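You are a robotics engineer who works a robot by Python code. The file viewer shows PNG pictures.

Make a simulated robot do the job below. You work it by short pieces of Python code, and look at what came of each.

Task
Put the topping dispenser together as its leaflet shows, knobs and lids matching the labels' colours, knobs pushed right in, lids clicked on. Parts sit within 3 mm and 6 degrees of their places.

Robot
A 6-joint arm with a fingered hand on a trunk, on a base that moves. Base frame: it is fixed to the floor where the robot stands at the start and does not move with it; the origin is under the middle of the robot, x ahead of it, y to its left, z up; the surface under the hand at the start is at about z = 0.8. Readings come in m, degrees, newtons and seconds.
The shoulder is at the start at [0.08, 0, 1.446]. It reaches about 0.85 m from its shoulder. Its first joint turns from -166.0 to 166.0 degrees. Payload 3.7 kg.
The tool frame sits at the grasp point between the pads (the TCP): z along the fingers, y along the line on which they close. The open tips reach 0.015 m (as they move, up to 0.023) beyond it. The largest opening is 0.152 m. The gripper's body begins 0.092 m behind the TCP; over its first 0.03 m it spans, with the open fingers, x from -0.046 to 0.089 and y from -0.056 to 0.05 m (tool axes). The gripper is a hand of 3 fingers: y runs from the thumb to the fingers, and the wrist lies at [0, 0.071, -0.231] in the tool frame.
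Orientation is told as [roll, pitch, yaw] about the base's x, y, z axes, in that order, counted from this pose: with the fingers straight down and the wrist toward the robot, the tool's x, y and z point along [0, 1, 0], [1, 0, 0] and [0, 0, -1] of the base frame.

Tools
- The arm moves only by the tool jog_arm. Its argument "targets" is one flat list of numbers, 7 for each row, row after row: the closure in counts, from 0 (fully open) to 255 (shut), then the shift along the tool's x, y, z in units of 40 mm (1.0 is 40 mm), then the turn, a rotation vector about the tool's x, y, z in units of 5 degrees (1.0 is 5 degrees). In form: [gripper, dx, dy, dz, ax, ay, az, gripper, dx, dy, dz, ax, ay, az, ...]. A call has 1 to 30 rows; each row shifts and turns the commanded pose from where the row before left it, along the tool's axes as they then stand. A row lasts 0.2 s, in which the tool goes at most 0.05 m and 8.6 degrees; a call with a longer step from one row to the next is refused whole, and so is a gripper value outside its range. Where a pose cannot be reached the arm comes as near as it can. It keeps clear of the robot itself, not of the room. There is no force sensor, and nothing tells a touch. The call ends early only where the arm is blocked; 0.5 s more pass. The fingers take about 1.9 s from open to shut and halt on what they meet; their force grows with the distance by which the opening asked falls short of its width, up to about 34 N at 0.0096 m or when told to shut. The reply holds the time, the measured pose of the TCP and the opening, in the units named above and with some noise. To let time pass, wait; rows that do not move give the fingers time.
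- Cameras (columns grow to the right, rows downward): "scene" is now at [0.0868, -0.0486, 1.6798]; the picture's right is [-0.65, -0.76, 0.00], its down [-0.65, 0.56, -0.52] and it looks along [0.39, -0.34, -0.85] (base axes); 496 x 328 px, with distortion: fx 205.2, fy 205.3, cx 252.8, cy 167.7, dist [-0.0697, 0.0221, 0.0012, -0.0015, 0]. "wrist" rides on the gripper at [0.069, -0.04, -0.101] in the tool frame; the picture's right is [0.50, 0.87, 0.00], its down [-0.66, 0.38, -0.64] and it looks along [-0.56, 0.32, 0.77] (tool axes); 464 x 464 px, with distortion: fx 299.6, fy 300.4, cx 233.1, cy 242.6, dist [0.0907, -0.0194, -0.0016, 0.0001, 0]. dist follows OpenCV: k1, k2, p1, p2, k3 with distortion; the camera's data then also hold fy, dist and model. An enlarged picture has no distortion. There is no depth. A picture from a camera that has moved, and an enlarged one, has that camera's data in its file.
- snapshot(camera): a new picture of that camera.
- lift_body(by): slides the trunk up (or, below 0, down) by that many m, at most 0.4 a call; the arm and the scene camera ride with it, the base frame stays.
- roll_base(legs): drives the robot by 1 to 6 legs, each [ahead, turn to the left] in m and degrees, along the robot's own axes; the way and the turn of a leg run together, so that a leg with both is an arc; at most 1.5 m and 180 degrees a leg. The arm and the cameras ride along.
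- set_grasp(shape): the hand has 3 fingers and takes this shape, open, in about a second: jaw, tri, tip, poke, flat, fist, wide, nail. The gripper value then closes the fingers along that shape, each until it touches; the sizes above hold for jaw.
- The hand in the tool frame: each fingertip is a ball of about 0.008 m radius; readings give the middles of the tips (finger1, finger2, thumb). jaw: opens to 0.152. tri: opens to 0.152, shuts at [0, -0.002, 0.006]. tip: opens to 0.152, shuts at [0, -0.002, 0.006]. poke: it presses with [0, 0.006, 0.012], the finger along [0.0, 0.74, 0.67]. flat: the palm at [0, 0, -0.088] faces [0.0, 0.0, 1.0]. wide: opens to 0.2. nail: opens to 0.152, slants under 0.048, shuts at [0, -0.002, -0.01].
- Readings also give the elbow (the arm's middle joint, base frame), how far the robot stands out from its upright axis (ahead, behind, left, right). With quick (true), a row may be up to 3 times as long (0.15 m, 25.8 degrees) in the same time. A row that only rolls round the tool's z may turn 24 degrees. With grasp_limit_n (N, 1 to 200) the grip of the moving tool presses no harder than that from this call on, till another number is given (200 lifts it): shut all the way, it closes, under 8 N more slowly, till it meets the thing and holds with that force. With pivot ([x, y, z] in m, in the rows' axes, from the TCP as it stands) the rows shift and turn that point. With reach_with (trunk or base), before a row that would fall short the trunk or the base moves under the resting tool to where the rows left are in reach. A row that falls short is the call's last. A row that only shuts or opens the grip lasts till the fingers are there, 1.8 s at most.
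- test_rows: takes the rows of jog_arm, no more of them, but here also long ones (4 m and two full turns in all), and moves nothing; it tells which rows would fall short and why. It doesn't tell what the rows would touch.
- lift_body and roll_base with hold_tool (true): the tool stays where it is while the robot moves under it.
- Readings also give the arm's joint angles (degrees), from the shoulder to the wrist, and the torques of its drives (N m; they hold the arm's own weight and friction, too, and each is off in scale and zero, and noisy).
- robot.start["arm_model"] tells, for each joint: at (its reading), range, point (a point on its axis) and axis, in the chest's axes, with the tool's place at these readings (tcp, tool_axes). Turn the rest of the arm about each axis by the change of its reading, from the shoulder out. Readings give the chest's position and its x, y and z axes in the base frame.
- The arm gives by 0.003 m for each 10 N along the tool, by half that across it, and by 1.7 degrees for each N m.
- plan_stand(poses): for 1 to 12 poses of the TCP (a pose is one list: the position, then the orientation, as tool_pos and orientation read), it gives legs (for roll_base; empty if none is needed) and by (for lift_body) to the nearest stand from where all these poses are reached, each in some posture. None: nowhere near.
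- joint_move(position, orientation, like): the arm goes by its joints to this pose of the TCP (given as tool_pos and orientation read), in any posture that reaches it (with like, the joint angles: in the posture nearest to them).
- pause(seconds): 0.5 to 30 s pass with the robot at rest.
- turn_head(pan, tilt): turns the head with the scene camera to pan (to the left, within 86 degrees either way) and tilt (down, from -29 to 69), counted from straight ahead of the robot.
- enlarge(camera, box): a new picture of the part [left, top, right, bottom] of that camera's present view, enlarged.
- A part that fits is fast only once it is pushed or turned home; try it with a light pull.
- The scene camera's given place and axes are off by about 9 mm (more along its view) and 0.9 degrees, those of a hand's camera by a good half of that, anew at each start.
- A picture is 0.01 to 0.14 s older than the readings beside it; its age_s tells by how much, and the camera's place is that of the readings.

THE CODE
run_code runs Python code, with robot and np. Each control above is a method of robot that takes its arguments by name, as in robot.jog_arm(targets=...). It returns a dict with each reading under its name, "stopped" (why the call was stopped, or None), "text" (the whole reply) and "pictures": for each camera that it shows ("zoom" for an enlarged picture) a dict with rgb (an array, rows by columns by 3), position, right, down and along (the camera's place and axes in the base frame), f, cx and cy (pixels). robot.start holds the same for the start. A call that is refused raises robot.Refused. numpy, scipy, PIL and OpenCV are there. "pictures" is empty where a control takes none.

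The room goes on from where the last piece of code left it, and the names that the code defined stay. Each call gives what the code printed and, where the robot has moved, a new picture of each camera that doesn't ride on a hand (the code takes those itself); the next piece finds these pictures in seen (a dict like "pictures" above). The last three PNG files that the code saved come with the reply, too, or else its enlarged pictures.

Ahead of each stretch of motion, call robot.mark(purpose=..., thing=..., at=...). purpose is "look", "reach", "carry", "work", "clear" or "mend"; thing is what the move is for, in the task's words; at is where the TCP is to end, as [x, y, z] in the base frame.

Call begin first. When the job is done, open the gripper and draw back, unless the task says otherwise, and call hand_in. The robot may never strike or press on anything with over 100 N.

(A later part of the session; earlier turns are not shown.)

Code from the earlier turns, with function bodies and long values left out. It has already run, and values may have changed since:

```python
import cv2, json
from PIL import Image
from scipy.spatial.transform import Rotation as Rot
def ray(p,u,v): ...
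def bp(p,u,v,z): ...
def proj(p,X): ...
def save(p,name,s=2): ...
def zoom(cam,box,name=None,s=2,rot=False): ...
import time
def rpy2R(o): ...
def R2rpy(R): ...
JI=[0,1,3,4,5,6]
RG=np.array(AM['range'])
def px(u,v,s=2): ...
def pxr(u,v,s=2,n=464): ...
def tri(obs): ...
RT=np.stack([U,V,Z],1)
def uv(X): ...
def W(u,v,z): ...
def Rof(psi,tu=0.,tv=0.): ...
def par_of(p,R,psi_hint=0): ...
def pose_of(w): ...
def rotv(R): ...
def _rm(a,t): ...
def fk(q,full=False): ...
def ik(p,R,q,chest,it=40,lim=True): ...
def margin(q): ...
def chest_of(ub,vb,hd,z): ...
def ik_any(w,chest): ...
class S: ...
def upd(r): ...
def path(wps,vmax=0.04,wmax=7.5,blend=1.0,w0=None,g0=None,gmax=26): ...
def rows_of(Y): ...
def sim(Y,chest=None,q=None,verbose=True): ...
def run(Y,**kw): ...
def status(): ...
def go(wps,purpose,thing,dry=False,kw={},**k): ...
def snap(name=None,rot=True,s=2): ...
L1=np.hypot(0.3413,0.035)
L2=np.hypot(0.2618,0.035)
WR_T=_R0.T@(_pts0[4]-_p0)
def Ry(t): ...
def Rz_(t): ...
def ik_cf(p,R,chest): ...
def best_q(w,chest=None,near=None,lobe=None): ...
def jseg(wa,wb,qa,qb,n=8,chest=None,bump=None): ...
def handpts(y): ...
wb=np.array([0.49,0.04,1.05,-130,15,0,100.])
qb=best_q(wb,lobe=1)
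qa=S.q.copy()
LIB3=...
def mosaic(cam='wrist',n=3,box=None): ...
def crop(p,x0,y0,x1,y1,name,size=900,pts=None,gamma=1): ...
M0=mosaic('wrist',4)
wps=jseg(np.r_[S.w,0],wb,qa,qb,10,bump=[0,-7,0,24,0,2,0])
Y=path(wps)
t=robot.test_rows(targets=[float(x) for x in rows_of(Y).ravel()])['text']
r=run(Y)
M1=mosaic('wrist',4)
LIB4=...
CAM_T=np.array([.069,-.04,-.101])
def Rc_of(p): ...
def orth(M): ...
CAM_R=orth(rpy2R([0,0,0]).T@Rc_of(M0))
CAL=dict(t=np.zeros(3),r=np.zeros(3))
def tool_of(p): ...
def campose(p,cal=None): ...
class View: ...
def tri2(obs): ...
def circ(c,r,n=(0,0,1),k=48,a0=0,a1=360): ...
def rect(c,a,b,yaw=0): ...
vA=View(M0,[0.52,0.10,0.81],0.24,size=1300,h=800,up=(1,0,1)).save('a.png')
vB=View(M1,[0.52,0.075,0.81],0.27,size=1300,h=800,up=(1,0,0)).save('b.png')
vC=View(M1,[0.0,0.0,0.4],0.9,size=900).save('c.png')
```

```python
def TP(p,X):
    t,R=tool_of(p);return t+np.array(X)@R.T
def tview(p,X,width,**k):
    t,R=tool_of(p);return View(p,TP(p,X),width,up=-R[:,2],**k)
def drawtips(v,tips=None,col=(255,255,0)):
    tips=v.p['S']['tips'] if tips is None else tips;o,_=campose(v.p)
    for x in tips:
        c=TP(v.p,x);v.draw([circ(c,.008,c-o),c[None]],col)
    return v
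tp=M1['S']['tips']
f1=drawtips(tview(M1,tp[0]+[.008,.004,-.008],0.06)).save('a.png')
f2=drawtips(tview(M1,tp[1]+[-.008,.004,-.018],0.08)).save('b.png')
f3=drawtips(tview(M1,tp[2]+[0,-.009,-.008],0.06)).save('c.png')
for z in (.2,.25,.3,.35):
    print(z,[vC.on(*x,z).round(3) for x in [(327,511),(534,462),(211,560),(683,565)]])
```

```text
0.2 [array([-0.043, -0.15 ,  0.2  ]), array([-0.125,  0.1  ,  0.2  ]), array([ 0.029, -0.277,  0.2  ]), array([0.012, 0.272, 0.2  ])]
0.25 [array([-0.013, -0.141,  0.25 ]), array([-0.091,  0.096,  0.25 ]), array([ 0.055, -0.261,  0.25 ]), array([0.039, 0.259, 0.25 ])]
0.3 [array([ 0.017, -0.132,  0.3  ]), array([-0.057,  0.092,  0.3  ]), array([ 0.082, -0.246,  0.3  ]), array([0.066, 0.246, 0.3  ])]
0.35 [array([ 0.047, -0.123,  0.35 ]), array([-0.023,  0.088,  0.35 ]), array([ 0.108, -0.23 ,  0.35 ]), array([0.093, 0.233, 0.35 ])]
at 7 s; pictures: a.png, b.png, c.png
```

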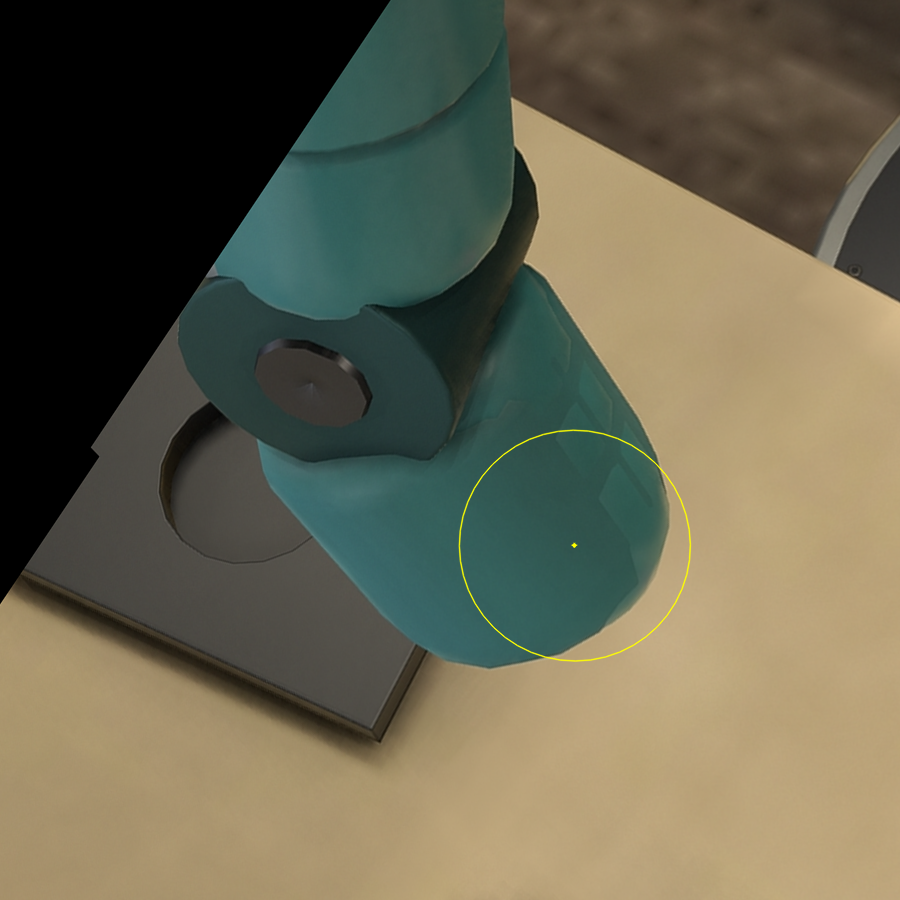

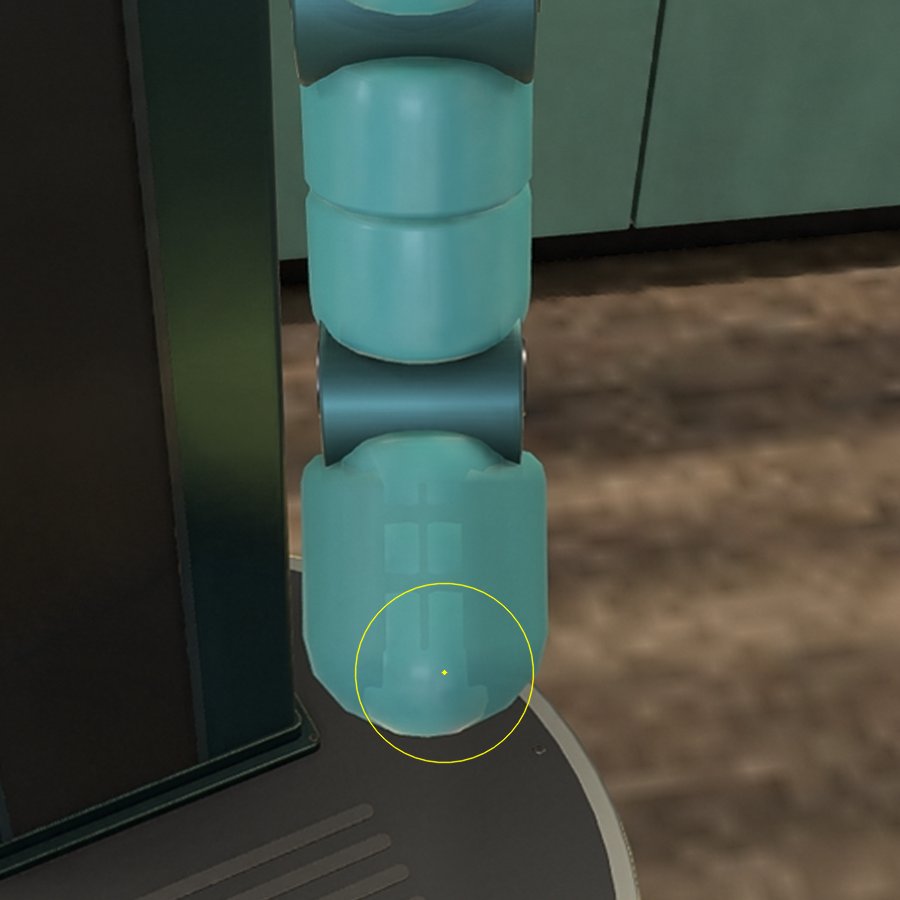

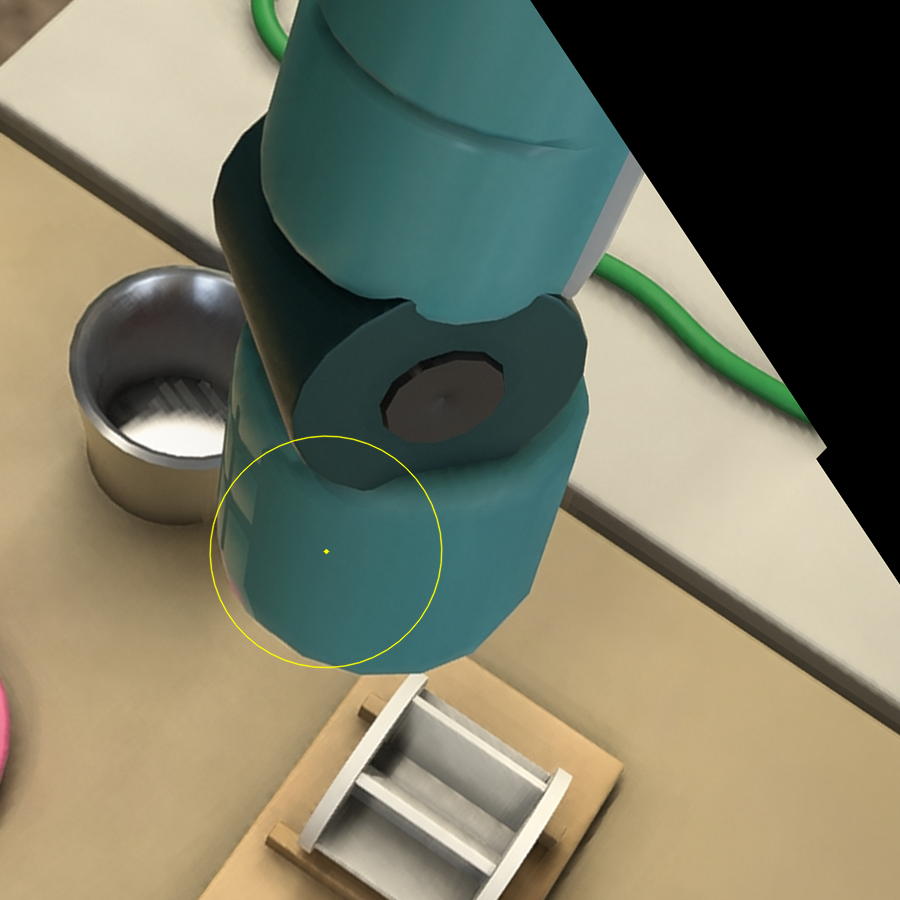

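```python
from scipy.optimize import least_squares
OBS=[]  # (point name, View, (u,v), sigma px of the mosaic)
def ob(name,v,x,sig=1.0): OBS.append((name,v.p,v.b(*x),sig))
for n,a,b in [('rkBL',(47,278),(104,176)),('w0a',(314,181),(169,227)),('w0b',(428,168),(263,226)),('w1a',(756,124),(606,221)),('w1b',(835,111),(707,220)),('w2a',(1067,83),(1077,214)),('w2b',(1121,72),(1186,212)),
 ('r0a',(297,515),(191,416)),('r0b',(322,510),(209,416)),('r1a',(486,463),(344,416)),('r1b',(507,458),(361,416)),('r2a',(731,401),(590,417)),('r2b',(748,397),(608,417)),('r3a',(862,366),(751,417)),('r3b',(879,361),(769,417)),('r4a',(1038,321),(1013,418)),('r4b',(1052,316),(1032,418)),('r5a',(1134,296),(1187,418)),('r5b',(1147,292),(1206,418))]:
    ob(n,vA,a,1.5);ob(n,vB,b,1.5)
FOBS=[(0,-1,f1.b(311,386),0.7,'a'),(2,1,f3.b(443,400),0.7,'a'),(1,-1,f2.b(317,375),2,'a'),(1,1,f2.b(526,370),2,'a')]
FANG=np.radians([30,150,270])
def fpt(i,sg,r,z,w):
    a=FANG[i];return np.array([r*np.cos(a)-sg*w*np.sin(a),r*np.sin(a)+sg*w*np.cos(a),z])
for i,sg,b,_,_ in FOBS:
    d=fpt(i,sg,.066,-.01,.01)-CAM_T;d/=np.linalg.norm(d);print(i,sg,np.degrees(np.arccos((CAM_R@b)@d)))
M0['stand']=0;M1['stand']=0
LEVEL=[['r0a','r0b','r1a','r1b','r2a','r2b','r3a','r3b','r4a','r4b','r5a','r5b'],['w0a','w0b','w1a','w1b','w2a','w2b']]
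PTS={};STAND={0:np.zeros(3)}
def bundle(sp=0.0004,sr=0.0010,verbose=True):
    names=sorted({o[0] for o in OBS});names=[n for n in names if sum(o[0]==n for o in OBS)>1]
    obs=[o for o in OBS if o[0] in names];pics=[]
    for o in obs:
        if not any(o[1] is p for p in pics): pics.append(o[1])
    pi=np.array([[o[1] is p for p in pics].index(True) for o in obs]);ni=np.array([names.index(o[0]) for o in obs])
    B=np.array([o[2] for o in obs]);sg=np.array([o[3] for o in obs]);tl=[tool_of(p) for p in pics]
    fk_=sorted({f[4] for f in FOBS});X0=[]
    for n in names:
        A=np.zeros((3,3));b=np.zeros(3)
        for o in obs:
            if o[0]==n:
                c,Rc=campose(o[1]);d=Rc@o[2];M=np.eye(3)-np.outer(d,d);A+=M;b+=M@c
        X0.append(np.linalg.solve(A,b))
    x0=np.r_[CAL['t'],CAL['r'],.01,np.tile([.066,-.01],len(fk_)),np.zeros(6*len(pics)),np.ravel(X0)];k0=7+2*len(fk_);k1=k0+6*len(pics)
    def f(x,det=False):
        Rm=CAM_R@Rot.from_rotvec(x[3:6]).as_matrix();tm=CAM_T+x[:3];D=x[k0:k1].reshape(-1,6);X=x[k1:].reshape(-1,3)
        O=np.array([t+R@tm+d[:3] for (t,R),d in zip(tl,D)]);RC=np.array([Rot.from_rotvec(d[3:]).as_matrix()@R@Rm for (t,R),d in zip(tl,D)])
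        c=np.einsum('ni,nij->nj',X[ni]-O[pi],RC[pi]);c/=np.linalg.norm(c,axis=1)[:,None]
        e=(c-B)*1138
        rf=[]
        for i,s_,b,s2_,key in FOBS:
            j=7+2*fk_.index(key);d=(fpt(i,s_,x[j],x[j+1],x[6])-tm)@Rm;rf.append((d/np.linalg.norm(d)-b)*1138/s2_/2)
        lv=[]
        for g in LEVEL:
            z=X[[names.index(n) for n in g if n in names],2];lv+=list((z-z.mean())/0.0003)
        if det: return e,np.array(rf),D,X
        return np.r_[(e/sg[:,None]).ravel(),np.ravel(rf),lv,x[:3]/.004,x[3:6]/.006,(D[:,:3]/sp).ravel(),(D[:,3:]/sr).ravel()]
    s=least_squares(f,x0,x_scale=0.001,loss='soft_l1',f_scale=2);e,rf,D,X=f(s.x,True)
    C=np.sqrt(np.diag(np.linalg.inv(s.jac.T@s.jac)))
    CAL['t']=s.x[:3];CAL['r']=s.x[3:6]
    for p,d in zip(pics,D): p['fix']=d
    PTS.update(dict(zip(names,X)))
    if verbose:
        print('t mm',s.x[:3]*1e3,'+-',C[:3]*1e3,'r deg',np.degrees(s.x[3:6]),'+-',np.degrees(C[3:6]),'finger',s.x[6:k0])
        en=np.linalg.norm(e,axis=1);print('rms px',np.sqrt((en**2).mean()),'worst',[(obs[i][0],pi[i],en[i].round(1)) for i in np.argsort(-en)[:5]],'fing',np.linalg.norm(rf,axis=1).round(1))
        print((D*np.r_[[1e3]*3,[57.3]*3]).round(2))
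bundle()
for k,x in PTS.items(): print(k,x)
```

```text
0 -1 3.2320687481132597
2 1 4.485564053040105
1 -1 2.4277167917224114
1 1 2.637935398398071
t mm [-5.1358 -0.9787 -3.6003] +- [1.0347 0.9193 4.463 ] r deg [-0.7435 -0.507   2.6071] +- [0.2055 0.2277 0.1954] finger [ 0.0101  0.0591 -0.0308]
rms px 1.0582989375079805 worst [('r5a', np.int64(0), np.float64(2.0)), ('rkBL', np.int64(1), np.float64(1.9)), ('w0b', np.int64(1), np.float64(1.8)), ('w2a', np.int64(0), np.float64(1.7)), ('w1a', np.int64(1), np.float64(1.6))] fing [ 3.2  2.7 13.6  7.5]
[[ 0.08  0.28  0.4  -0.04  0.    0.02]
 [-0.08 -0.28 -0.4  -0.03 -0.01 -0.01]]
r0a [0.5134 0.1695 0.8274]
r0b [0.5131 0.1656 0.8274]
r1a [0.5124 0.137  0.8274]
r1b [0.5122 0.1333 0.8275]
r2a [0.5102 0.0865 0.8273]
r2b [0.51   0.0828 0.8274]
r3a [0.509  0.0543 0.8273]
r3b [0.5088 0.0504 0.8275]
r4a [0.5069 0.0037 0.8273]
r4b [ 0.5068 -0.0002  0.8274]
r5a [ 0.5057 -0.0288  0.8272]
r5b [ 0.5055 -0.0326  0.8273]
rkBL [0.5644 0.188  0.8222]
w0a [0.5503 0.1587 0.8583]
w0b [0.5494 0.1404 0.8582]
w1a [0.547  0.0762 0.8582]
w1b [0.5465 0.0578 0.8584]
w2a [ 0.544  -0.0067  0.8582]
w2b [ 0.5437 -0.0249  0.8582]
at 7 s; pictures: none, as the robot has not moved
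```

```python
CAL['t']=np.zeros(3);CAL['r']=np.zeros(3);M0.pop('fix');M1.pop('fix')
for n,a,b in [('rkBL',(47,278),(104,176)),('w0a',(314,181),(169,227)),('w2b',(1121,72),(1186,212)),('r0a',(297,515),(191,416)),('r5b',(1147,292),(1206,418))]:
    print(n,tri2([(vA,a),(vB,b)]))
FO=FOBS;FOBS=[]
def ff(x):
    Rm=CAM_R@Rot.from_rotvec(x[3:6]).as_matrix();tm=CAM_T+x[:3];o=[]
    for i,s_,b,s2_,key in FO:
        d=(fpt(i,s_,x[6],x[7],x[8])-tm)@Rm;o.append((d/np.linalg.norm(d)-b)*1138/s2_)
    return np.r_[np.ravel(o),x[:3]/.004,x[3:6]/.006]
s=least_squares(ff,np.r_[np.zeros(6),.064,-.025,.01],x_scale=.001);print(s.x,s.fun.round(1))
_f=FOBS
FOBS=[FO[0][:3]+(1e3,'a'),FO[2][:3]+(1e3,'a'),FO[3][:3]+(1e3,'a')]
bundle()
for k in ['r0a','r5b','w0a','w2b','rkBL']: print(k,PTS[k])
```

```text
rkBL (array([0.567 , 0.1947, 0.8072]), array([0.9163, 0.9163]))
w0a (array([0.554 , 0.1636, 0.8453]), array([0.7619, 0.7619]))
w2b (array([ 0.555 , -0.0269,  0.8468]), array([0.948, 0.948]))
r0a (array([0.515 , 0.173 , 0.8135]), array([1.0537, 1.0537]))
r5b (array([ 0.5158, -0.0364,  0.8155]), array([1.7557, 1.7557]))
[-0.0071 -0.0089 -0.     -0.0088  0.0584  0.0602  0.0618 -0.0237  0.0095] [-2.9  7.1  3.8 -3.8 -5.7 -3.3 17.5 -3.7 -0.2 13.3  0.5  0.3 -1.8 -2.2 -0.  -1.5  9.7 10. ]
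t mm [-3.4147 -0.4766 -0.1894] +- [1.1362 1.3555 3.9703] r deg [-0.089   0.1993  0.1303] +- [0.2076 0.2557 0.3104] finger [ 0.0093  0.0646 -0.021 ]
rms px 0.5951955508565108 worst [('r4b', np.int64(0), np.float64(1.0)), ('w2b', np.int64(0), np.float64(1.0)), ('r5a', np.int64(0), np.float64(1.0)), ('r5b', np.int64(0), np.float64(0.9)), ('r3b', np.int64(0), np.float64(0.9))] fing [0. 0. 0.]
[[ 0.01 -0.02 -0.03  0.   -0.    0.01]
 [-0.01  0.02  0.03 -0.    0.   -0.01]]
r0a [0.5134 0.1718 0.8195]
r5b [ 0.5143 -0.034   0.8195]
w0a [0.5514 0.1628 0.8505]
w2b [ 0.5528 -0.0245  0.8505]
rkBL [0.5641 0.193  0.8136]
at 7 s; pictures: none, as the robot has not moved
```

```python
FOBS=[FO[0],FO[2],FO[3]]
bundle()
for k in ['r0a','r5b','w0a','w0b','w1a','w1b','w2a','w2b','rkBL']: print(k,PTS[k])
g1=drawtips(tview(M1,tp[0]+[.008,.004,-.008],0.05,size=450));g2=drawtips(tview(M1,tp[1]+[-.008,.004,-.01],0.05,size=450));g3=drawtips(tview(M1,tp[2]+[0,-.009,-.008],0.05,size=450))
t0=M0['S']['tips'];g4=drawtips(tview(M0,t0[0],0.05,size=450));g5=drawtips(tview(M0,t0[1]+[0,0,-.01],0.05,size=450));g6=drawtips(tview(M0,t0[2],0.05,size=450))
Image.fromarray(np.vstack([np.hstack([g1.im,g2.im,g3.im]),np.hstack([g4.im,g5.im,g6.im])])).save('a.png')
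zw=PTS['w0a'][2]-0.0165
for a in [(143,217),(347,217),(147,387),(351,386),(565,213),(772,212),(566,386),(773,386),(1011,207),(1232,203),(1010,385),(1231,386)]: print(vB.on(*a,zw))
print('faces',vB.on(668,200,zw+.02),vB.on(668,218,zw+.02),vB.on(668,380,zw+.02),vB.on(668,398,zw+.02))
```

```text
t mm [-3.2217  0.2939 -0.0484] +- [0.9802 0.8997 3.8884] r deg [-0.0203  0.0772  0.3296] +- [0.1679 0.2184 0.233 ] finger [ 0.0091  0.0647 -0.0209]
rms px 0.6082128812218102 worst [('r4b', np.int64(0), np.float64(1.0)), ('r5a', np.int64(0), np.float64(1.0)), ('w2b', np.int64(0), np.float64(1.0)), ('r5b', np.int64(0), np.float64(1.0)), ('r3b', np.int64(0), np.float64(1.0))] fing [0.1 0.1 0.6]
[[ 0.01 -0.03 -0.06  0.   -0.    0.01]
 [-0.01  0.03  0.06  0.    0.   -0.01]]
r0a [0.514  0.1718 0.8182]
r5b [ 0.5141 -0.0347  0.8183]
w0a [0.5521 0.1625 0.8494]
w0b [0.5519 0.1439 0.8493]
w1a [0.5521 0.0781 0.8493]
w1b [0.5523 0.0592 0.8495]
w2a [ 0.5522 -0.0067  0.8493]
w2b [ 0.5527 -0.0253  0.8494]
rkBL [0.565  0.1929 0.8123]
[0.5549 0.1751 0.8329]
[0.5544 0.1326 0.8329]
[0.5207 0.1749 0.8329]
[0.521  0.1323 0.8329]
[0.5546 0.0888 0.8329]
[0.5543 0.0486 0.8329]
[0.521  0.0888 0.8329]
[0.521  0.0484 0.8329]
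[0.5547 0.0037 0.8329]
[ 0.5549 -0.0362  0.8329]
[0.5213 0.0038 0.8329]
[ 0.5211 -0.0364  0.8329]
faces [0.5556 0.066  0.8529] [0.5523 0.066  0.8529] [0.523  0.0662 0.8529] [0.5197 0.0662 0.8529]
at 7 s; pictures: a.png
```

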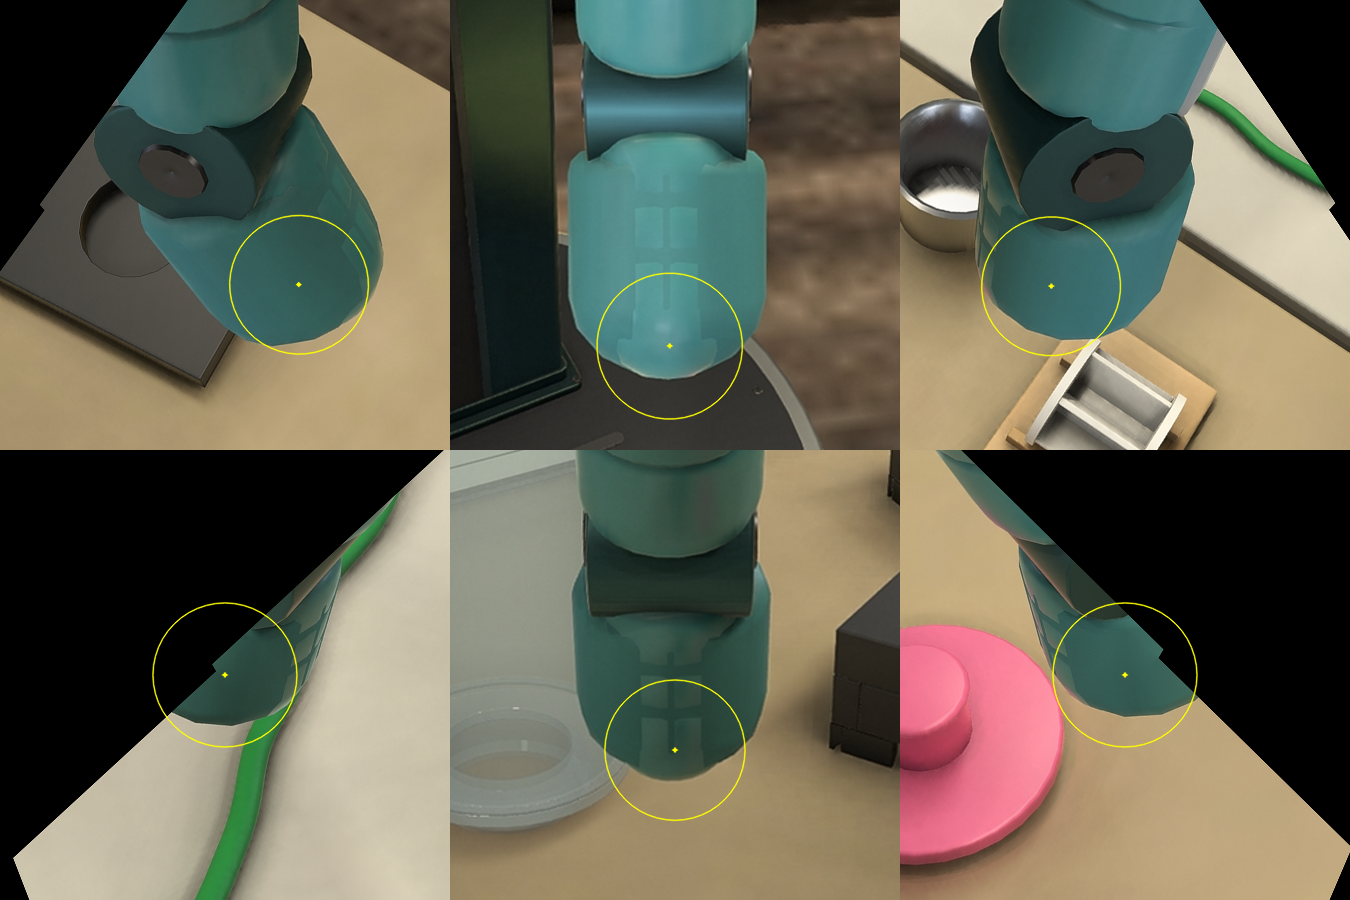

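```python
LIB5=r'''
_p0,_R0,_pts0,_ax0=fk(np.zeros(7),True)
def ikA(w,SH,hd=0):
    """solution with the elbow down and wrist bent down, for many shoulder places SH (n,3) in the table frame"""
    R=RT.T@Rof(*w[3:6]); Wp=np.array(w[:3])+R@WR_T-SH
    D=np.linalg.norm(Wp,axis=1); c=(D*D-L1*L1-L2*L2)/(2*L1*L2); b=np.arccos(np.clip(c,-1,1))
    a1=np.arctan2(.035,.3413);a2=np.arctan2(.035,.2618)
    az=np.arctan2(Wp[:,1],Wp[:,0]);rr=np.hypot(Wp[:,0],Wp[:,1])
    j4=b+a1+a2;j2=np.arctan2(rr,-Wp[:,2])-np.arctan2(L2*np.sin(b),L1+L2*np.cos(b))-a1;t=j2+j4
    ca,sa,ct,st=np.cos(az),np.sin(az),np.cos(t),np.sin(t)
    F=np.stack([np.stack([ca*ct,sa*ct,st],1),np.stack([-sa,ca,0*sa],1),np.stack([-ca*st,-sa*st,ct],1)],1)
    M=F@(R@_R0.T)
    e1=np.arccos(np.clip(M[:,2,2],-1,1));e0=np.arctan2(M[:,1,2],M[:,0,2]);e2=np.arctan2(M[:,2,1],-M[:,2,0])
    q=np.degrees(np.stack([np.radians(hd)-az,j2,0*az,j4,-e0,-e1,-e2],1))
    m=np.minimum(q-RG[:,0],RG[:,1]-q)[:,JI]; m[:,2]=np.minimum(m[:,2],(L1+L2-D)*1000)
    return q,m.min(1)
'''
exec(LIB5)
print(ikA(S.w,np.array([uv(S.chest[0]+S.chest[1]@[.08,0,0])]),17.26),S.q)
us=np.arange(0.10,0.42,0.03);vs=np.arange(-0.42,0.0,0.03)
def grid(z): return np.array([[a,b,z] for a in us for b in vs])
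def mm(ws,z,lobe):
    SH=grid(z);m=np.full(len(SH),99.)
    for w in ws:
        q,mg=ikA(w,SH);mg=np.where(np.sign(q[:,6])==lobe,mg,-99);m=np.minimum(m,mg)
    return m
for lobe,opts in [(1,[-150,-90,-30]),(-1,[90,150,210])]:
  for psi in opts:
    best=np.full(len(us)*len(vs),-99.);arg=[None]*len(best)
    for z in (1.47,1.42,1.37,1.32):
      tvs=(-20,-10,0,10,20)
      A=np.array([mm([[.538,v,zz,psi,0,tv] for v in (.153,-.016) for zz in (.845,.90)],z,lobe) for tv in tvs])
      B=np.array([mm([[.655,v,zz,psi,0,tv] for v in (-.27,-.465) for zz in (.965,1.01)],z,lobe) for tv in tvs])
      m=np.minimum(A.max(0),B.max(0))
      for i in np.where(m>best)[0]: best[i]=m[i];arg[i]=(z,tvs[A[:,i].argmax()],tvs[B[:,i].argmax()])
    i=best.argmax();print(lobe,psi,best[i].round(1),grid(0)[i],arg[i])
    if best[i]>0: print(np.clip(best,-9,99).reshape(len(us),-1).round().astype(int))
```

```text
(array([[ 24.0378,   9.5312,  -0.    , 121.4235,  34.0423, -90.5901, 132.0868]]), array([24.4099])) [ 24.4   9.8   0.  121.6  34.1 -91.3 132.2]
1 -150 9.3 [ 0.25 -0.03  0.  ] (1.47, 20, -20)
[[-9 -9 -9 -9 -9 -9 -9 -9 -7 -4 -5 -5 -9 -9]
 [-9 -9 -9 -9 -9 -9 -9 -9 -7 -2 -3 -4 -4 -9]
 [-9 -9 -9 -9 -9 -9 -9 -9 -9 -7 -1 -2  0 -2]
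 [-9 -9 -9 -9 -9 -9 -9 -9 -9 -9 -5  1  1  2]
 [-9 -9 -9 -9 -9 -9 -9 -9 -9 -9 -9 -3  4  5]
 [-9 -9 -9 -9 -9 -9 -9 -9 -9 -9 -9 -7  1  9]
 [-9 -9 -9 -9 -9 -9 -9 -9 -9 -9 -9 -9 -3  7]
 [-9 -9 -9 -9 -9 -9 -9 -9 -9 -9 -9 -9 -9  4]
 [-9 -9 -9 -9 -9 -9 -9 -9 -9 -9 -9 -9 -9 -1]
 [-9 -9 -9 -9 -9 -9 -9 -9 -9 -9 -9 -9 -9 -9]
 [-9 -9 -9 -9 -9 -9 -9 -9 -9 -9 -9 -9 -9 -9]]
1 -90 5.0 [ 0.19 -0.21  0.  ] (1.47, 10, -20)
[[-9 -9 -9 -9  2  0 -1 -9 -9 -9 -9 -9 -9 -9]
 [-9 -9 -9 -4 -2  1  0 -1 -7 -9 -9 -9 -9 -9]
 [-9 -9 -7 -3 -4  2  2  1  1 -7 -9 -9 -9 -9]
 [-9 -9 -8 -9 -4 -3 -1  5  4 -5 -5 -9 -9 -9]
 [-9 -9 -9 -9 -9  0  1  1  0  0 -1 -9 -9 -9]
 [-9 -9 -9 -9 -4 -4 -4 -3 -3 -4 -4 -4 -9 -9]
 [-9 -9 -9 -7 -8 -8 -7 -7 -6 -7 -7 -8 -8 -9]
 [-9 -9 -9 -9 -9 -9 -9 -9 -9 -9 -9 -9 -9 -9]
 [-9 -9 -9 -9 -9 -9 -9 -9 -9 -9 -9 -9 -9 -9]
 [-9 -9 -9 -9 -9 -9 -9 -9 -9 -9 -9 -9 -9 -9]
 [-9 -9 -9 -9 -9 -9 -9 -9 -9 -9 -9 -9 -9 -9]]
1 -30 -20.6 [ 0.22 -0.18  0.  ] (1.47, 20, -20)
-1 90 12.4 [ 0.19 -0.12  0.  ] (1.47, 20, -20)
[[-9 -9 -9 -9 -9 -9 -9 -7 -5 -7 -6 -9 -9 -9]
 [-9 -9 -9 -9 -9 -9 -9 -2 -2 -2 -1 -4 -9 -9]
 [-9 -9 -9 -9 -9 -9 -5 -6  4  4  5  2 -5 -6]
 [-9 -9 -9 -9 -9 -8 -7  1  1 12 12  2  1  0]
 [-9 -9 -9 -9 -9 -9 -2 -2  9 10  9  8  8 -2]
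 [-9 -9 -9 -9 -9 -4 -4  6  7  7  6  6  6  6]
 [-9 -9 -9 -9 -8 -6  2  4  5  5  4  4  4  5]
 [-9 -9 -9 -9 -9 -4 -1  3  4  3  2  2  2  3]
 [-9 -9 -9 -9 -9 -5 -3  1  2  1  0  0  1  2]
 [-9 -9 -9 -9 -8 -6 -4  0  0 -1 -1 -1 -1  1]
 [-9 -9 -9 -9 -9 -7 -5 -1 -2 -2 -3 -2 -2  0]]
-1 150 9.0 [ 0.16 -0.33  0.  ] (1.32, 20, 20)
[[-9 -9 -9 -9  0  3  2  4  2  0 -2 -6 -9 -9]
 [-9 -9 -9 -3  6  3  3  0  3  0 -2 -5 -9 -9]
 [-9 -9 -9  9  6  3  0  2 -1 -4 -7 -9 -9 -9]
 [-9 -9  6  7  6  2  2 -1 -4 -8 -9 -9 -9 -9]
 [-9 -4  3  6  3  3  0 -4 -7 -9 -9 -9 -9 -9]
 [-9  0  9  5  2  1 -2 -5 -9 -9 -9 -9 -9 -9]
 [-7 -2  6  4  4  0 -4 -6 -9 -9 -9 -9 -9 -9]
 [-4  3  3  3  3 -2 -7 -7 -9 -9 -9 -9 -9 -9]
 [-5  1  5  1  1 -4 -9 -9 -9 -9 -9 -9 -9 -9]
 [-7 -1  5  6  0 -6 -9 -9 -9 -9 -9 -9 -9 -9]
 [-3 -3  2  6 -1 -9 -9 -9 -9 -9 -9 -9 -9 -9]]
-1 210 -99.0 [ 0.1  -0.42  0.  ] None
at 7 s; pictures: none, as the robot has not moved
```

```python
import itertools
us=np.arange(0.10,0.47,0.03);vs=np.arange(-0.45,0.01,0.03)
def mz(ws,lobe,zs=(1.475,1.42,1.37,1.32,1.27)): return np.max([mm(ws,z,lobe) for z in zs],0)
WV=(.153,.069,-.016);HV=(-.27,-.368,-.465)
for lobe,opts in [(1,[-150,-90,-30,-210]),(-1,[30,90,150,210])]:
  tvs=(-30,-20,-10,0,10,20,30)
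  A={(i,p,t):mz([[.538,WV[i],zz,p,0,t] for zz in (.845,.89)],lobe) for i in range(3) for p in opts for t in tvs}
  B={(j,p,t):mz([[.655,HV[j],zz,p,0,t] for zz in (.965,1.0)],lobe) for j in range(3) for p in opts for t in tvs}
  PM={};PA={}
  for i in range(3):
    for j in range(3):
      ks=[(p,p2,t) for p in opts for p2 in opts if (p-p2)%180==0 for t in tvs]
      m=np.array([np.minimum(A[i,p,t],B[j,p2,t if p==p2 else -t]) for p,p2,t in ks]);PM[i,j]=m.max(0);PA[i,j]=[ks[k] for k in m.argmax(0)]
  perms=list(itertools.permutations(range(3)))
  m=np.array([np.min([PM[i,pp[i]] for i in range(3)],0) for pp in perms]);best=m.max(0)
  print(lobe,vs);print(np.c_[us*100,np.clip(best,-9,99).reshape(len(us),-1)].round().astype(int))
  for k in np.argsort(-best)[:5]:
      pp=perms[m[:,k].argmax()];print(grid(0)[k],best[k].round(1),pp,[PA[i,pp[i]][k] for i in range(3)])
```

```text
1 [-0.45 -0.42 -0.39 -0.36 -0.33 -0.3  -0.27 -0.24 -0.21 -0.18 -0.15 -0.12 -0.09 -0.06 -0.03 -0.  ]
[[10 -9 -9 -9 -4  8  8  8  6  7  7  6  9  7  6 -4 -6]
 [13 -9 -9  0 10 13 12 11 14  8 13 10  9 12 11  9  1]
 [16 -9  1 12 13 13 13 14 13 13 11 16 14 12 14 15 13]
 [19 -2  8  9  9  8  9 10 10 12 15 11 13 15 16 14 16]
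 [22  6  6  5  5  5  6  6  6  7  9 12 15 15 14 14 17]
 [25  4  3  2  2  2  2  2  2  3  5  7  9 13 13 15 15]
 [28  1  0  0 -1 -1 -1 -1  1  0  6  8 10  9 13 11 16]
 [31 -1 -2 -2 -3 -4 -2 -1 -1 -2  2 11 13 10 12 12 14]
 [34 -2 -3 -4 -5 -3 -4 -5 -3  0  3 10 10 11  8  8 11]
 [37 -3 -4 -5 -3 -4 -5 -4 -2 -2 -1  2  7  7  7  5  7]
 [40 -4 -5 -6 -7 -7 -6 -7 -8 -4  0  4  8  4  3  7  4]
 [43 -3 -5 -6 -7 -4 -6 -7 -4 -5  3  3  1  3  3  1  4]
 [46 -2 -4 -5 -2 -3 -5 -3 -3 -5 -4  0  3  1  7  3 10]]
[ 0.22 -0.    0.  ] 17.0 (0, 1, 2) [(-150, -150, 20), (-150, -150, 0), (-150, -150, -20)]
[ 0.16 -0.15  0.  ] 16.5 (1, 0, 2) [(-90, -90, -30), (-150, -150, 30), (-150, -150, 10)]
[ 0.28 -0.    0.  ] 16.5 (0, 1, 2) [(-150, -150, 20), (-150, -150, 0), (-150, -150, -10)]
[ 0.19 -0.    0.  ] 16.3 (0, 1, 2) [(-150, -150, 20), (-150, -150, 0), (-150, -150, -30)]
[ 0.19 -0.06  0.  ] 15.9 (0, 1, 2) [(-150, -150, 30), (-150, -150, 10), (-150, -150, -10)]
-1 [-0.45 -0.42 -0.39 -0.36 -0.33 -0.3  -0.27 -0.24 -0.21 -0.18 -0.15 -0.12 -0.09 -0.06 -0.03 -0.  ]
[[10 -9 -9 -9  0 17 17 16 15 11  9  7  7 -2 -3 -7 -8]
 [13 -9 -9 -4 15 15 15 13 16 16 14 12 10  5  6  1 -8]
 [16 -9 -9 13 17 15 14 13 14 16 15 14 15 13 12  8  7]
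 [19 -9  4 15 14 19 16 15 19 17 15 15 16 13 12 12 14]
 [22 -6 18 14 13 15 15 17 15 16 14 14 14 15 13 13 15]
 [25  5 17 13 12 11 14 13 12 13 16 15 14 14 15 15 14]
 [28 15 15 12 11  9 12 12 11 11 13 14 13 13 14 15 15]
 [31 19 16 12 10  8 10 11 10 11 10 12 13 11 13 14 15]
 [34 19 14 10  7  6  7  8  9  7  8 10 10 10 12 13 15]
 [37 17 12 10  8  6  5 10  6  5  6  8  7  9 11 14 14]
 [40 13 10  8  7  5  4  9  5  4  5  6  6  8 10 14 16]
 [43  9 10  7  7  5  7  7  4  3  4  5  6  8 10 14 19]
 [46  6  6  5  5  4  7  4  3  3  3  5  7  8 10 13 16]]
[ 0.31 -0.45  0.  ] 19.2 (0, 1, 2) [(150, 150, 30), (150, 150, 30), (150, 150, 10)]
[ 0.43 -0.    0.  ] 19.1 (2, 1, 0) [(210, 30, 10), (90, 90, 30), (90, 90, 10)]
[ 0.19 -0.24  0.  ] 19.1 (0, 1, 2) [(150, 150, 10), (90, 90, 30), (90, 90, 30)]
[ 0.34 -0.45  0.  ] 18.7 (0, 1, 2) [(150, 150, 30), (150, 150, 30), (150, 150, 10)]
[ 0.19 -0.33  0.  ] 18.5 (0, 1, 2) [(150, 150, 20), (150, 150, 30), (90, 90, 30)]
at 7 s; pictures: none, as the robot has not moved
```

```python
def opt(ws,sh,lobe=None,zs=(1.475,1.44,1.40,1.36,1.32,1.28,1.24,1.2,1.15,1.1)):
    SH=np.array([[sh[0],sh[1],z] for z in zs]);m=np.full(len(zs),99.)
    for w in ws:
        q,mg=ikA(w,SH)
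        if lobe: mg=np.where(np.sign(q[:,6])==lobe,mg,-99)
        m=np.minimum(m,mg)
    return m
for sh in [(0.18,-0.155),(0.20,-0.10),(0.16,-0.2)]:
  print('shoulder',sh)
  for p in (-150,-90):
    for t in (-30,-20,-10,0,10,20,30):
      a=[opt([[.538,WV[i],zz,p,0,t] for zz in (.845,.89)],sh,1)[:4].round().astype(int).clip(-9,99).tolist() for i in range(3)]
      b=[opt([[.655,HV[i],zz,p,0,t] for zz in (.965,1.01)],sh,1)[:4].round().astype(int).clip(-9,99).tolist() for i in range(3)]
      print(p,t,'pick',a,'place',b)
```

```text
shoulder (0.18, -0.155)
-150 -30 pick [[-9, -9, -9, -9], [-9, -9, -9, -9], [-9, -9, -9, -5]] place [[35, 32, 25, 18], [41, 34, 27, 20], [45, 38, 31, 24]]
-150 -20 pick [[-9, -9, -9, -9], [-9, -9, -9, -9], [-9, -9, -6, -3]] place [[36, 29, 22, 15], [37, 30, 23, 17], [40, 34, 27, 21]]
-150 -10 pick [[-9, -9, -9, -9], [-9, -9, -9, -9], [-3, -2, -1, -1]] place [[34, 28, 21, 14], [34, 28, 21, 15], [23, 31, 25, 19]]
-150 0 pick [[-9, -9, -9, -9], [-9, -9, -9, -9], [5, 4, 3, 2]] place [[32, 27, 20, 14], [32, 26, 20, 15], [0, 15, 25, 19]]
-150 10 pick [[-9, -9, -9, -9], [-3, -5, -7, -9], [14, 11, 7, 4]] place [[31, 26, 21, 15], [26, 26, 20, 16], [-9, -9, 3, 16]]
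-150 20 pick [[-9, -9, -9, -9], [8, 3, -1, -5], [25, 19, 13, 8]] place [[31, 26, 22, 17], [-1, 16, 21, 17], [-9, -9, -9, -9]]
-150 30 pick [[8, -1, -7, -9], [23, 15, 7, 1], [36, 28, 21, 14]] place [[18, 27, 23, 19], [-9, -9, 4, 18], [-9, -9, -9, -9]]
-90 -30 pick [[-9, -9, 6, 23], [6, 28, 21, 13], [31, 23, 14, 7]] place [[9, 2, -5, -9], [11, 4, -3, -9], [2, 11, 3, -3]]
-90 -20 pick [[-9, 10, 31, 23], [28, 30, 22, 15], [31, 23, 15, 8]] place [[6, 0, -6, -9], [8, 2, -5, -9], [-9, 0, 3, -4]]
-90 -10 pick [[9, 31, 33, 26], [39, 32, 24, 17], [31, 24, 17, 10]] place [[5, -1, -6, -9], [8, 1, -5, -9], [-9, -9, -9, -1]]
-90 0 pick [[21, 43, 36, 29], [40, 34, 27, 20], [31, 25, 18, 12]] place [[5, -1, -6, -9], [-9, 2, -4, -9], [-9, -9, -9, -9]]
-90 10 pick [[24, 45, 39, 33], [40, 35, 29, 24], [30, 24, 19, 14]] place [[4, 0, -5, -9], [-9, -9, -8, -7], [-9, -9, -9, -9]]
-90 20 pick [[19, 44, 42, 37], [36, 35, 31, 26], [27, 23, 19, 15]] place [[-9, -4, -4, -8], [-9, -9, -9, -9], [-9, -9, -9, -9]]
-90 30 pick [[5, 32, 43, 40], [18, 34, 31, 28], [19, 21, 18, 15]] place [[-9, -9, -9, -7], [-9, -9, -9, -9], [-9, -9, -9, -9]]
shoulder (0.2, -0.1)
-150 -30 pick [[-9, -9, -9, -9], [-9, -9, -9, -9], [-9, -6, -2, 1]] place [[38, 31, 24, 16], [41, 34, 26, 19], [42, 39, 31, 25]]
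-150 -20 pick [[-9, -9, -9, -9], [-9, -9, -9, -9], [-2, 0, 2, 4]] place [[34, 28, 20, 13], [36, 29, 22, 16], [27, 34, 28, 22]]
-150 -10 pick [[-9, -9, -9, -9], [-9, -9, -9, -7], [7, 7, 7, 7]] place [[31, 25, 18, 12], [32, 26, 20, 14], [6, 22, 26, 20]]
-150 0 pick [[-9, -9, -9, -9], [-3, -3, -4, -4], [16, 14, 11, 9]] place [[29, 23, 17, 12], [30, 25, 19, 14], [-9, -5, 10, 21]]
-150 10 pick [[-9, -9, -9, -9], [6, 3, 1, -2], [25, 21, 17, 12]] place [[28, 23, 17, 12], [10, 24, 19, 14], [-9, -9, -9, -8]]
-150 20 pick [[-1, -5, -9, -9], [18, 13, 7, 3], [34, 28, 22, 16]] place [[27, 23, 18, 14], [-9, -3, 13, 15], [-9, -9, -9, -9]]
-150 30 pick [[16, 8, 1, -5], [31, 23, 16, 9], [43, 35, 28, 21]] place [[5, 23, 19, 15], [-9, -9, -9, -2], [-9, -9, -9, -9]]
-90 -30 pick [[3, 26, 22, 14], [31, 23, 15, 7], [26, 19, 10, 2]] place [[6, -1, -8, -9], [10, 3, -4, -9], [-9, 6, 5, -1]]
-90 -20 pick [[27, 32, 24, 16], [32, 25, 17, 9], [26, 19, 11, 3]] place [[3, -3, -9, -9], [8, 1, -6, -9], [-9, -9, 0, -1]]
-90 -10 pick [[41, 34, 26, 19], [33, 26, 19, 11], [25, 19, 11, 4]] place [[2, -4, -9, -9], [0, 1, -6, -9], [-9, -9, -9, -9]]
-90 0 pick [[43, 36, 29, 23], [33, 27, 21, 14], [24, 18, 12, 5]] place [[1, -4, -9, -9], [-9, -9, -4, -9], [-9, -9, -9, -9]]
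-90 10 pick [[44, 38, 32, 27], [33, 28, 22, 17], [22, 17, 11, 6]] place [[-3, -3, -9, -9], [-9, -9, -9, -9], [-9, -9, -9, -9]]
-90 20 pick [[43, 39, 35, 30], [31, 27, 23, 19], [19, 15, 11, 7]] place [[-9, -9, -7, -9], [-9, -9, -9, -9], [-9, -9, -9, -9]]
-90 30 pick [[27, 38, 35, 32], [28, 25, 22, 19], [16, 12, 9, 6]] place [[-9, -9, -9, -9], [-9, -9, -9, -9], [-9, -9, -9, -9]]
shoulder (0.16, -0.2)
-150 -30 pick [[-9, -9, -9, -9], [-9, -9, -9, -9], [-9, -9, -9, -9]] place [[28, 29, 27, 20], [42, 36, 28, 21], [46, 39, 31, 25]]
-150 -20 pick [[-9, -9, -9, -9], [-9, -9, -9, -9], [-9, -9, -9, -8]] place [[31, 31, 24, 17], [39, 32, 25, 18], [41, 35, 28, 22]]
-150 -10 pick [[-9, -9, -9, -9], [-9, -9, -9, -9], [-9, -9, -7, -6]] place [[32, 30, 23, 17], [36, 30, 23, 17], [31, 32, 26, 20]]
-150 0 pick [[-9, -9, -9, -9], [-9, -9, -9, -9], [-2, -3, -3, -4]] place [[34, 30, 23, 17], [35, 29, 23, 17], [10, 26, 25, 20]]
-150 10 pick [[-9, -9, -9, -9], [-9, -9, -9, -9], [7, 4, 1, -1]] place [[35, 30, 24, 19], [32, 28, 23, 18], [-9, 0, 16, 21]]
-150 20 pick [[-9, -9, -9, -9], [2, -3, -7, -9], [18, 12, 7, 2]] place [[35, 31, 26, 21], [7, 24, 24, 19], [-9, -9, -9, 2]]
-150 30 pick [[5, -5, -9, -9], [18, 9, 2, -4], [31, 23, 15, 8]] place [[22, 31, 27, 23], [-9, -3, 15, 21], [-9, -9, -9, -9]]
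-90 -30 pick [[-9, -9, -9, -9], [-9, -7, 16, 20], [11, 28, 20, 12]] place [[12, 6, -1, -8], [13, 6, -1, -7], [3, 11, 4, -3]]
-90 -20 pick [[-9, -9, -5, 14], [-4, 18, 29, 21], [30, 28, 20, 13]] place [[10, 4, -2, -8], [11, 4, -2, -8], [-9, 4, 3, -4]]
-90 -10 pick [[-9, -4, 18, 33], [13, 36, 30, 23], [36, 29, 22, 15]] place [[9, 4, -2, -8], [9, 4, -3, -8], [-9, -9, -1, -2]]
-90 0 pick [[-9, 11, 35, 35], [23, 39, 32, 26], [36, 30, 23, 17]] place [[9, 4, -2, -6], [-9, 4, -2, -7], [-9, -9, -9, -9]]
-90 10 pick [[-5, 18, 43, 39], [23, 41, 35, 29], [36, 31, 25, 19]] place [[3, 4, -1, -5], [-9, -9, -2, -5], [-9, -9, -9, -9]]
-90 20 pick [[-7, 17, 44, 43], [16, 41, 37, 32], [28, 30, 26, 21]] place [[-9, -2, 0, -3], [-9, -9, -9, -9], [-9, -9, -9, -9]]
-90 30 pick [[-9, 8, 36, 45], [0, 27, 37, 34], [7, 28, 25, 22]] place [[-9, -9, -8, -2], [-9, -9, -9, -9], [-9, -9, -9, -9]]
at 7 s; pictures: none, as the robot has not moved
```

```python
us=np.arange(0.12,0.36,0.02);vs=np.arange(-0.30,-0.04,0.02)
res=[]
for z in (1.478,1.46,1.44,1.42):
  tvs=(-25,-20,-15,-10,-5,0,5,10,15,20,25);opts=[-150,-90]
  A={(i,p,t):mm([[.538,WV[i],zz,p,0,t] for zz in (.838,.89)],z,1) for i in range(3) for p in opts for t in tvs}
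  B={(j,p,t):mm([[.655,HV[j],zz,p,0,t] for zz in (.965,1.005)],z,1) for j in range(3) for p in opts for t in tvs}
  PM={};PA={};ks=[(p,t) for p in opts for t in tvs]
  for i in range(3):
    for j in range(3):
      m=np.array([np.minimum(A[i,p,t],B[j,p,t]) for p,t in ks]);PM[i,j]=m.max(0);PA[i,j]=[ks[k] for k in m.argmax(0)]
  m=np.array([np.min([PM[i,pp[i]] for i in range(3)],0) for pp in perms]);best=m.max(0)
  for k in np.argsort(-best)[:6]:
      pp=perms[m[:,k].argmax()];print(grid(z)[k],best[k].round(1),pp,[(PA[i,pp[i]][k],PM[i,pp[i]][k].round()) for i in range(3)])
```

```text
[ 0.26  -0.06   1.478] 11.2 (0, 1, 2) [((-150, 25), np.float64(11.0)), ((-150, 10), np.float64(12.0)), ((-150, -10), np.float64(13.0))]
[ 0.26  -0.08   1.478] 11.2 (2, 0, 1) [((-90, -25), np.float64(11.0)), ((-150, 20), np.float64(20.0)), ((-150, 5), np.float64(22.0))]
[ 0.28  -0.06   1.478] 10.3 (2, 0, 1) [((-90, -25), np.float64(10.0)), ((-150, 15), np.float64(18.0)), ((-150, 0), np.float64(21.0))]
[ 0.24  -0.12   1.478] 9.6 (2, 0, 1) [((-90, -25), np.float64(10.0)), ((-150, 25), np.float64(19.0)), ((-150, 15), np.float64(23.0))]
[ 0.24  -0.1    1.478] 9.4 (2, 0, 1) [((-90, -25), np.float64(9.0)), ((-150, 25), np.float64(22.0)), ((-150, 10), np.float64(24.0))]
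[ 0.24  -0.06   1.478] 8.7 (0, 1, 2) [((-150, 25), np.float64(13.0)), ((-150, 10), np.float64(10.0)), ((-150, -15), np.float64(9.0))]
[ 0.22 -0.12  1.46] 10.1 (2, 0, 1) [((-90, -25), np.float64(10.0)), ((-150, 25), np.float64(17.0)), ((-150, 15), np.float64(24.0))]
[ 0.24 -0.06  1.46] 9.6 (0, 1, 2) [((-150, 25), np.float64(10.0)), ((-150, 10), np.float64(12.0)), ((-150, -10), np.float64(13.0))]
[ 0.24 -0.1   1.46] 8.4 (2, 0, 1) [((-90, -25), np.float64(8.0)), ((-150, 25), np.float64(20.0)), ((-150, 10), np.float64(21.0))]
[ 0.22 -0.06  1.46] 7.9 (0, 1, 2) [((-150, 25), np.float64(11.0)), ((-150, 5), np.float64(8.0)), ((-150, -15), np.float64(11.0))]
[ 0.26 -0.06  1.46] 7.8 (0, 1, 2) [((-150, 25), np.float64(8.0)), ((-150, 15), np.float64(14.0)), ((-150, -10), np.float64(13.0))]
[ 0.22 -0.14  1.46] 7.6 (2, 0, 1) [((-90, -25), np.float64(8.0)), ((-150, 25), np.float64(12.0)), ((-150, 20), np.float64(23.0))]
[ 0.22 -0.1   1.44] 9.0 (2, 0, 1) [((-90, -25), np.float64(9.0)), ((-150, 25), np.float64(17.0)), ((-150, 15), np.float64(22.0))]
[ 0.2  -0.14  1.44] 8.1 (2, 0, 1) [((-90, -25), np.float64(8.0)), ((-150, 25), np.float64(10.0)), ((-150, 20), np.float64(21.0))]
[ 0.2  -0.06  1.44] 7.8 (0, 1, 2) [((-150, 25), np.float64(9.0)), ((-150, 5), np.float64(8.0)), ((-150, -15), np.float64(9.0))]
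[ 0.22 -0.06  1.44] 7.7 (0, 1, 2) [((-150, 25), np.float64(8.0)), ((-150, 10), np.float64(11.0)), ((-150, -15), np.float64(11.0))]
[ 0.18 -0.08  1.44] 7.6 (1, 0, 2) [((-90, -25), np.float64(9.0)), ((-150, 20), np.float64(17.0)), ((-150, -15), np.float64(8.0))]
[ 0.24 -0.08  1.44] 7.4 (2, 0, 1) [((-90, -25), np.float64(7.0)), ((-150, 25), np.float64(18.0)), ((-150, 5), np.float64(20.0))]
[ 0.18 -0.14  1.42] 8.2 (2, 0, 1) [((-90, -25), np.float64(9.0)), ((-150, 25), np.float64(8.0)), ((-150, 20), np.float64(16.0))]
[ 0.22 -0.08  1.42] 7.5 (2, 0, 1) [((-90, -25), np.float64(8.0)), ((-150, 25), np.float64(18.0)), ((-150, 15), np.float64(20.0))]
[ 0.18 -0.06  1.42] 7.5 (0, 1, 2) [((-150, 25), np.float64(7.0)), ((-150, 5), np.float64(8.0)), ((-150, -20), np.float64(10.0))]
[ 0.24 -0.06  1.42] 7.1 (2, 0, 1) [((-90, -25), np.float64(7.0)), ((-150, 25), np.float64(15.0)), ((-150, 0), np.float64(18.0))]
[ 0.16 -0.08  1.42] 6.9 (1, 0, 2) [((-90, -25), np.float64(10.0)), ((-150, 20), np.float64(15.0)), ((-150, -20), np.float64(7.0))]
[ 0.2  -0.12  1.42] 6.9 (2, 0, 1) [((-90, -25), np.float64(7.0)), ((-150, 25), np.float64(11.0)), ((-150, 15), np.float64(18.0))]
at 7 s; pictures: none, as the robot has not moved
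```

```python
def basepose():
    c=uv(S.chest[0]);x=uv(S.chest[1][:,0]);return np.array([c[0],c[1],np.degrees(np.arctan2(x[1],x[0]))])
def shoulder(): return uv(S.chest[0]+S.chest[1]@[.08,0,0])
def carry_cmd(r):
    """the commanded pose rides with the chest"""
    c0=S.chest;p,R=pose_of(S.w);upd(r);c1=S.chest
    D=orth(c1[1])@orth(c0[1]).T
    S.w=par_of(c1[0]+D@(p-c0[0]),D@R,S.w[3]+np.degrees(np.arctan2(D[1,0],D[0,0])))
robot.mark(purpose='reach',thing='wheels and housings',at=[float(x) for x in W(0.635,-0.24,1.078)])
r=robot.lift_body(by=0.028);carry_cmd(r);status()
r=robot.roll_base(legs=[[0,-72],[0.195,50]]);print(r['text']);carry_cmd(r);status();print(basepose(),shoulder())
r=robot.turn_head(pan=-25,tilt=55);upd(r)
M2=mosaic('wrist',4);save(M2['rgb'][::-1,::-1],'a.png',0.7);print(tool_of(M2)[0])
```

```text
cmd [   0.49      0.0415    1.0764 -130.0014   15.0067    0.0167] meas-cmd mm/deg [-1.6 -3.1  2.   0.1 -0.1 -0.3] width 0.0914 q [ 24.4   9.8 121.6  34.  -91.3 132.1] 
tips [[0.0474, 0.0271, 0.0054], [-0.0472, 0.0269, 0.0058], [-0.0012, -0.0541, 0.0066]] chest [0.0005 0.0004 1.473 ] tq [0.13, 7.63, 1.5, 6.04, 0.19, 0.92, 0.07] out [0.545, 0.268, 0.304, 0.304]
clock: 13.8
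tool_pos: [0.5186, -0.4365, 1.0801]
orientation: [11.7, 9.4, -170.1]
gripper_width: 0.0915
shape: jaw
fingertips: [[0.0474, 0.0271, 0.0054], [-0.0472, 0.0269, 0.0058], [-0.0012, -0.0541, 0.0066]]
joint angles: [24.3, 9.9, 0.0, 121.7, 34.0, -91.3, 132.1]
joint torques: [0.77, 6.69, 2.08, 5.81, 0.27, 1.13, -0.04]
elbow: [0.2606, -0.2438, 1.145]
trunk travel left (down, up): [-0.834, 0.006]
robot x, y, heading: [0.1209, -0.1406, -24.0]
stands out: [0.544, 0.268, 0.304, 0.304]
chest position: [0.123, -0.1432, 1.4745]
chest axes: [[0.9145, -0.4046, 0.0012], [0.4046, 0.9145, 0.0003], [-0.0013, 0.0002, 1.0]]
head pan, tilt: [-86.0, 68.8]
cmd [   0.6248   -0.2606    1.0786 -153.8721   13.8131   -6.054 ] meas-cmd mm/deg [-0.  -2.4  1.5  0.1 -0.2 -0.2] width 0.0915 q [ 24.3   9.9 121.7  34.  -91.3 132.1] 
tips [[0.0474, 0.0271, 0.0054], [-0.0472, 0.0269, 0.0058], [-0.0012, -0.0541, 0.0066]] chest [ 0.1599 -0.1003  1.4745] tq [0.77, 6.69, 2.08, 5.81, 0.27, 1.13, -0.04] out [0.544, 0.268, 0.304, 0.304]
[ 0.1599 -0.1003 -6.6059] [ 0.2394 -0.1095  1.4746]
[ 0.6235 -0.2646  1.0782]
at 16 s; pictures: scene, a.png
```

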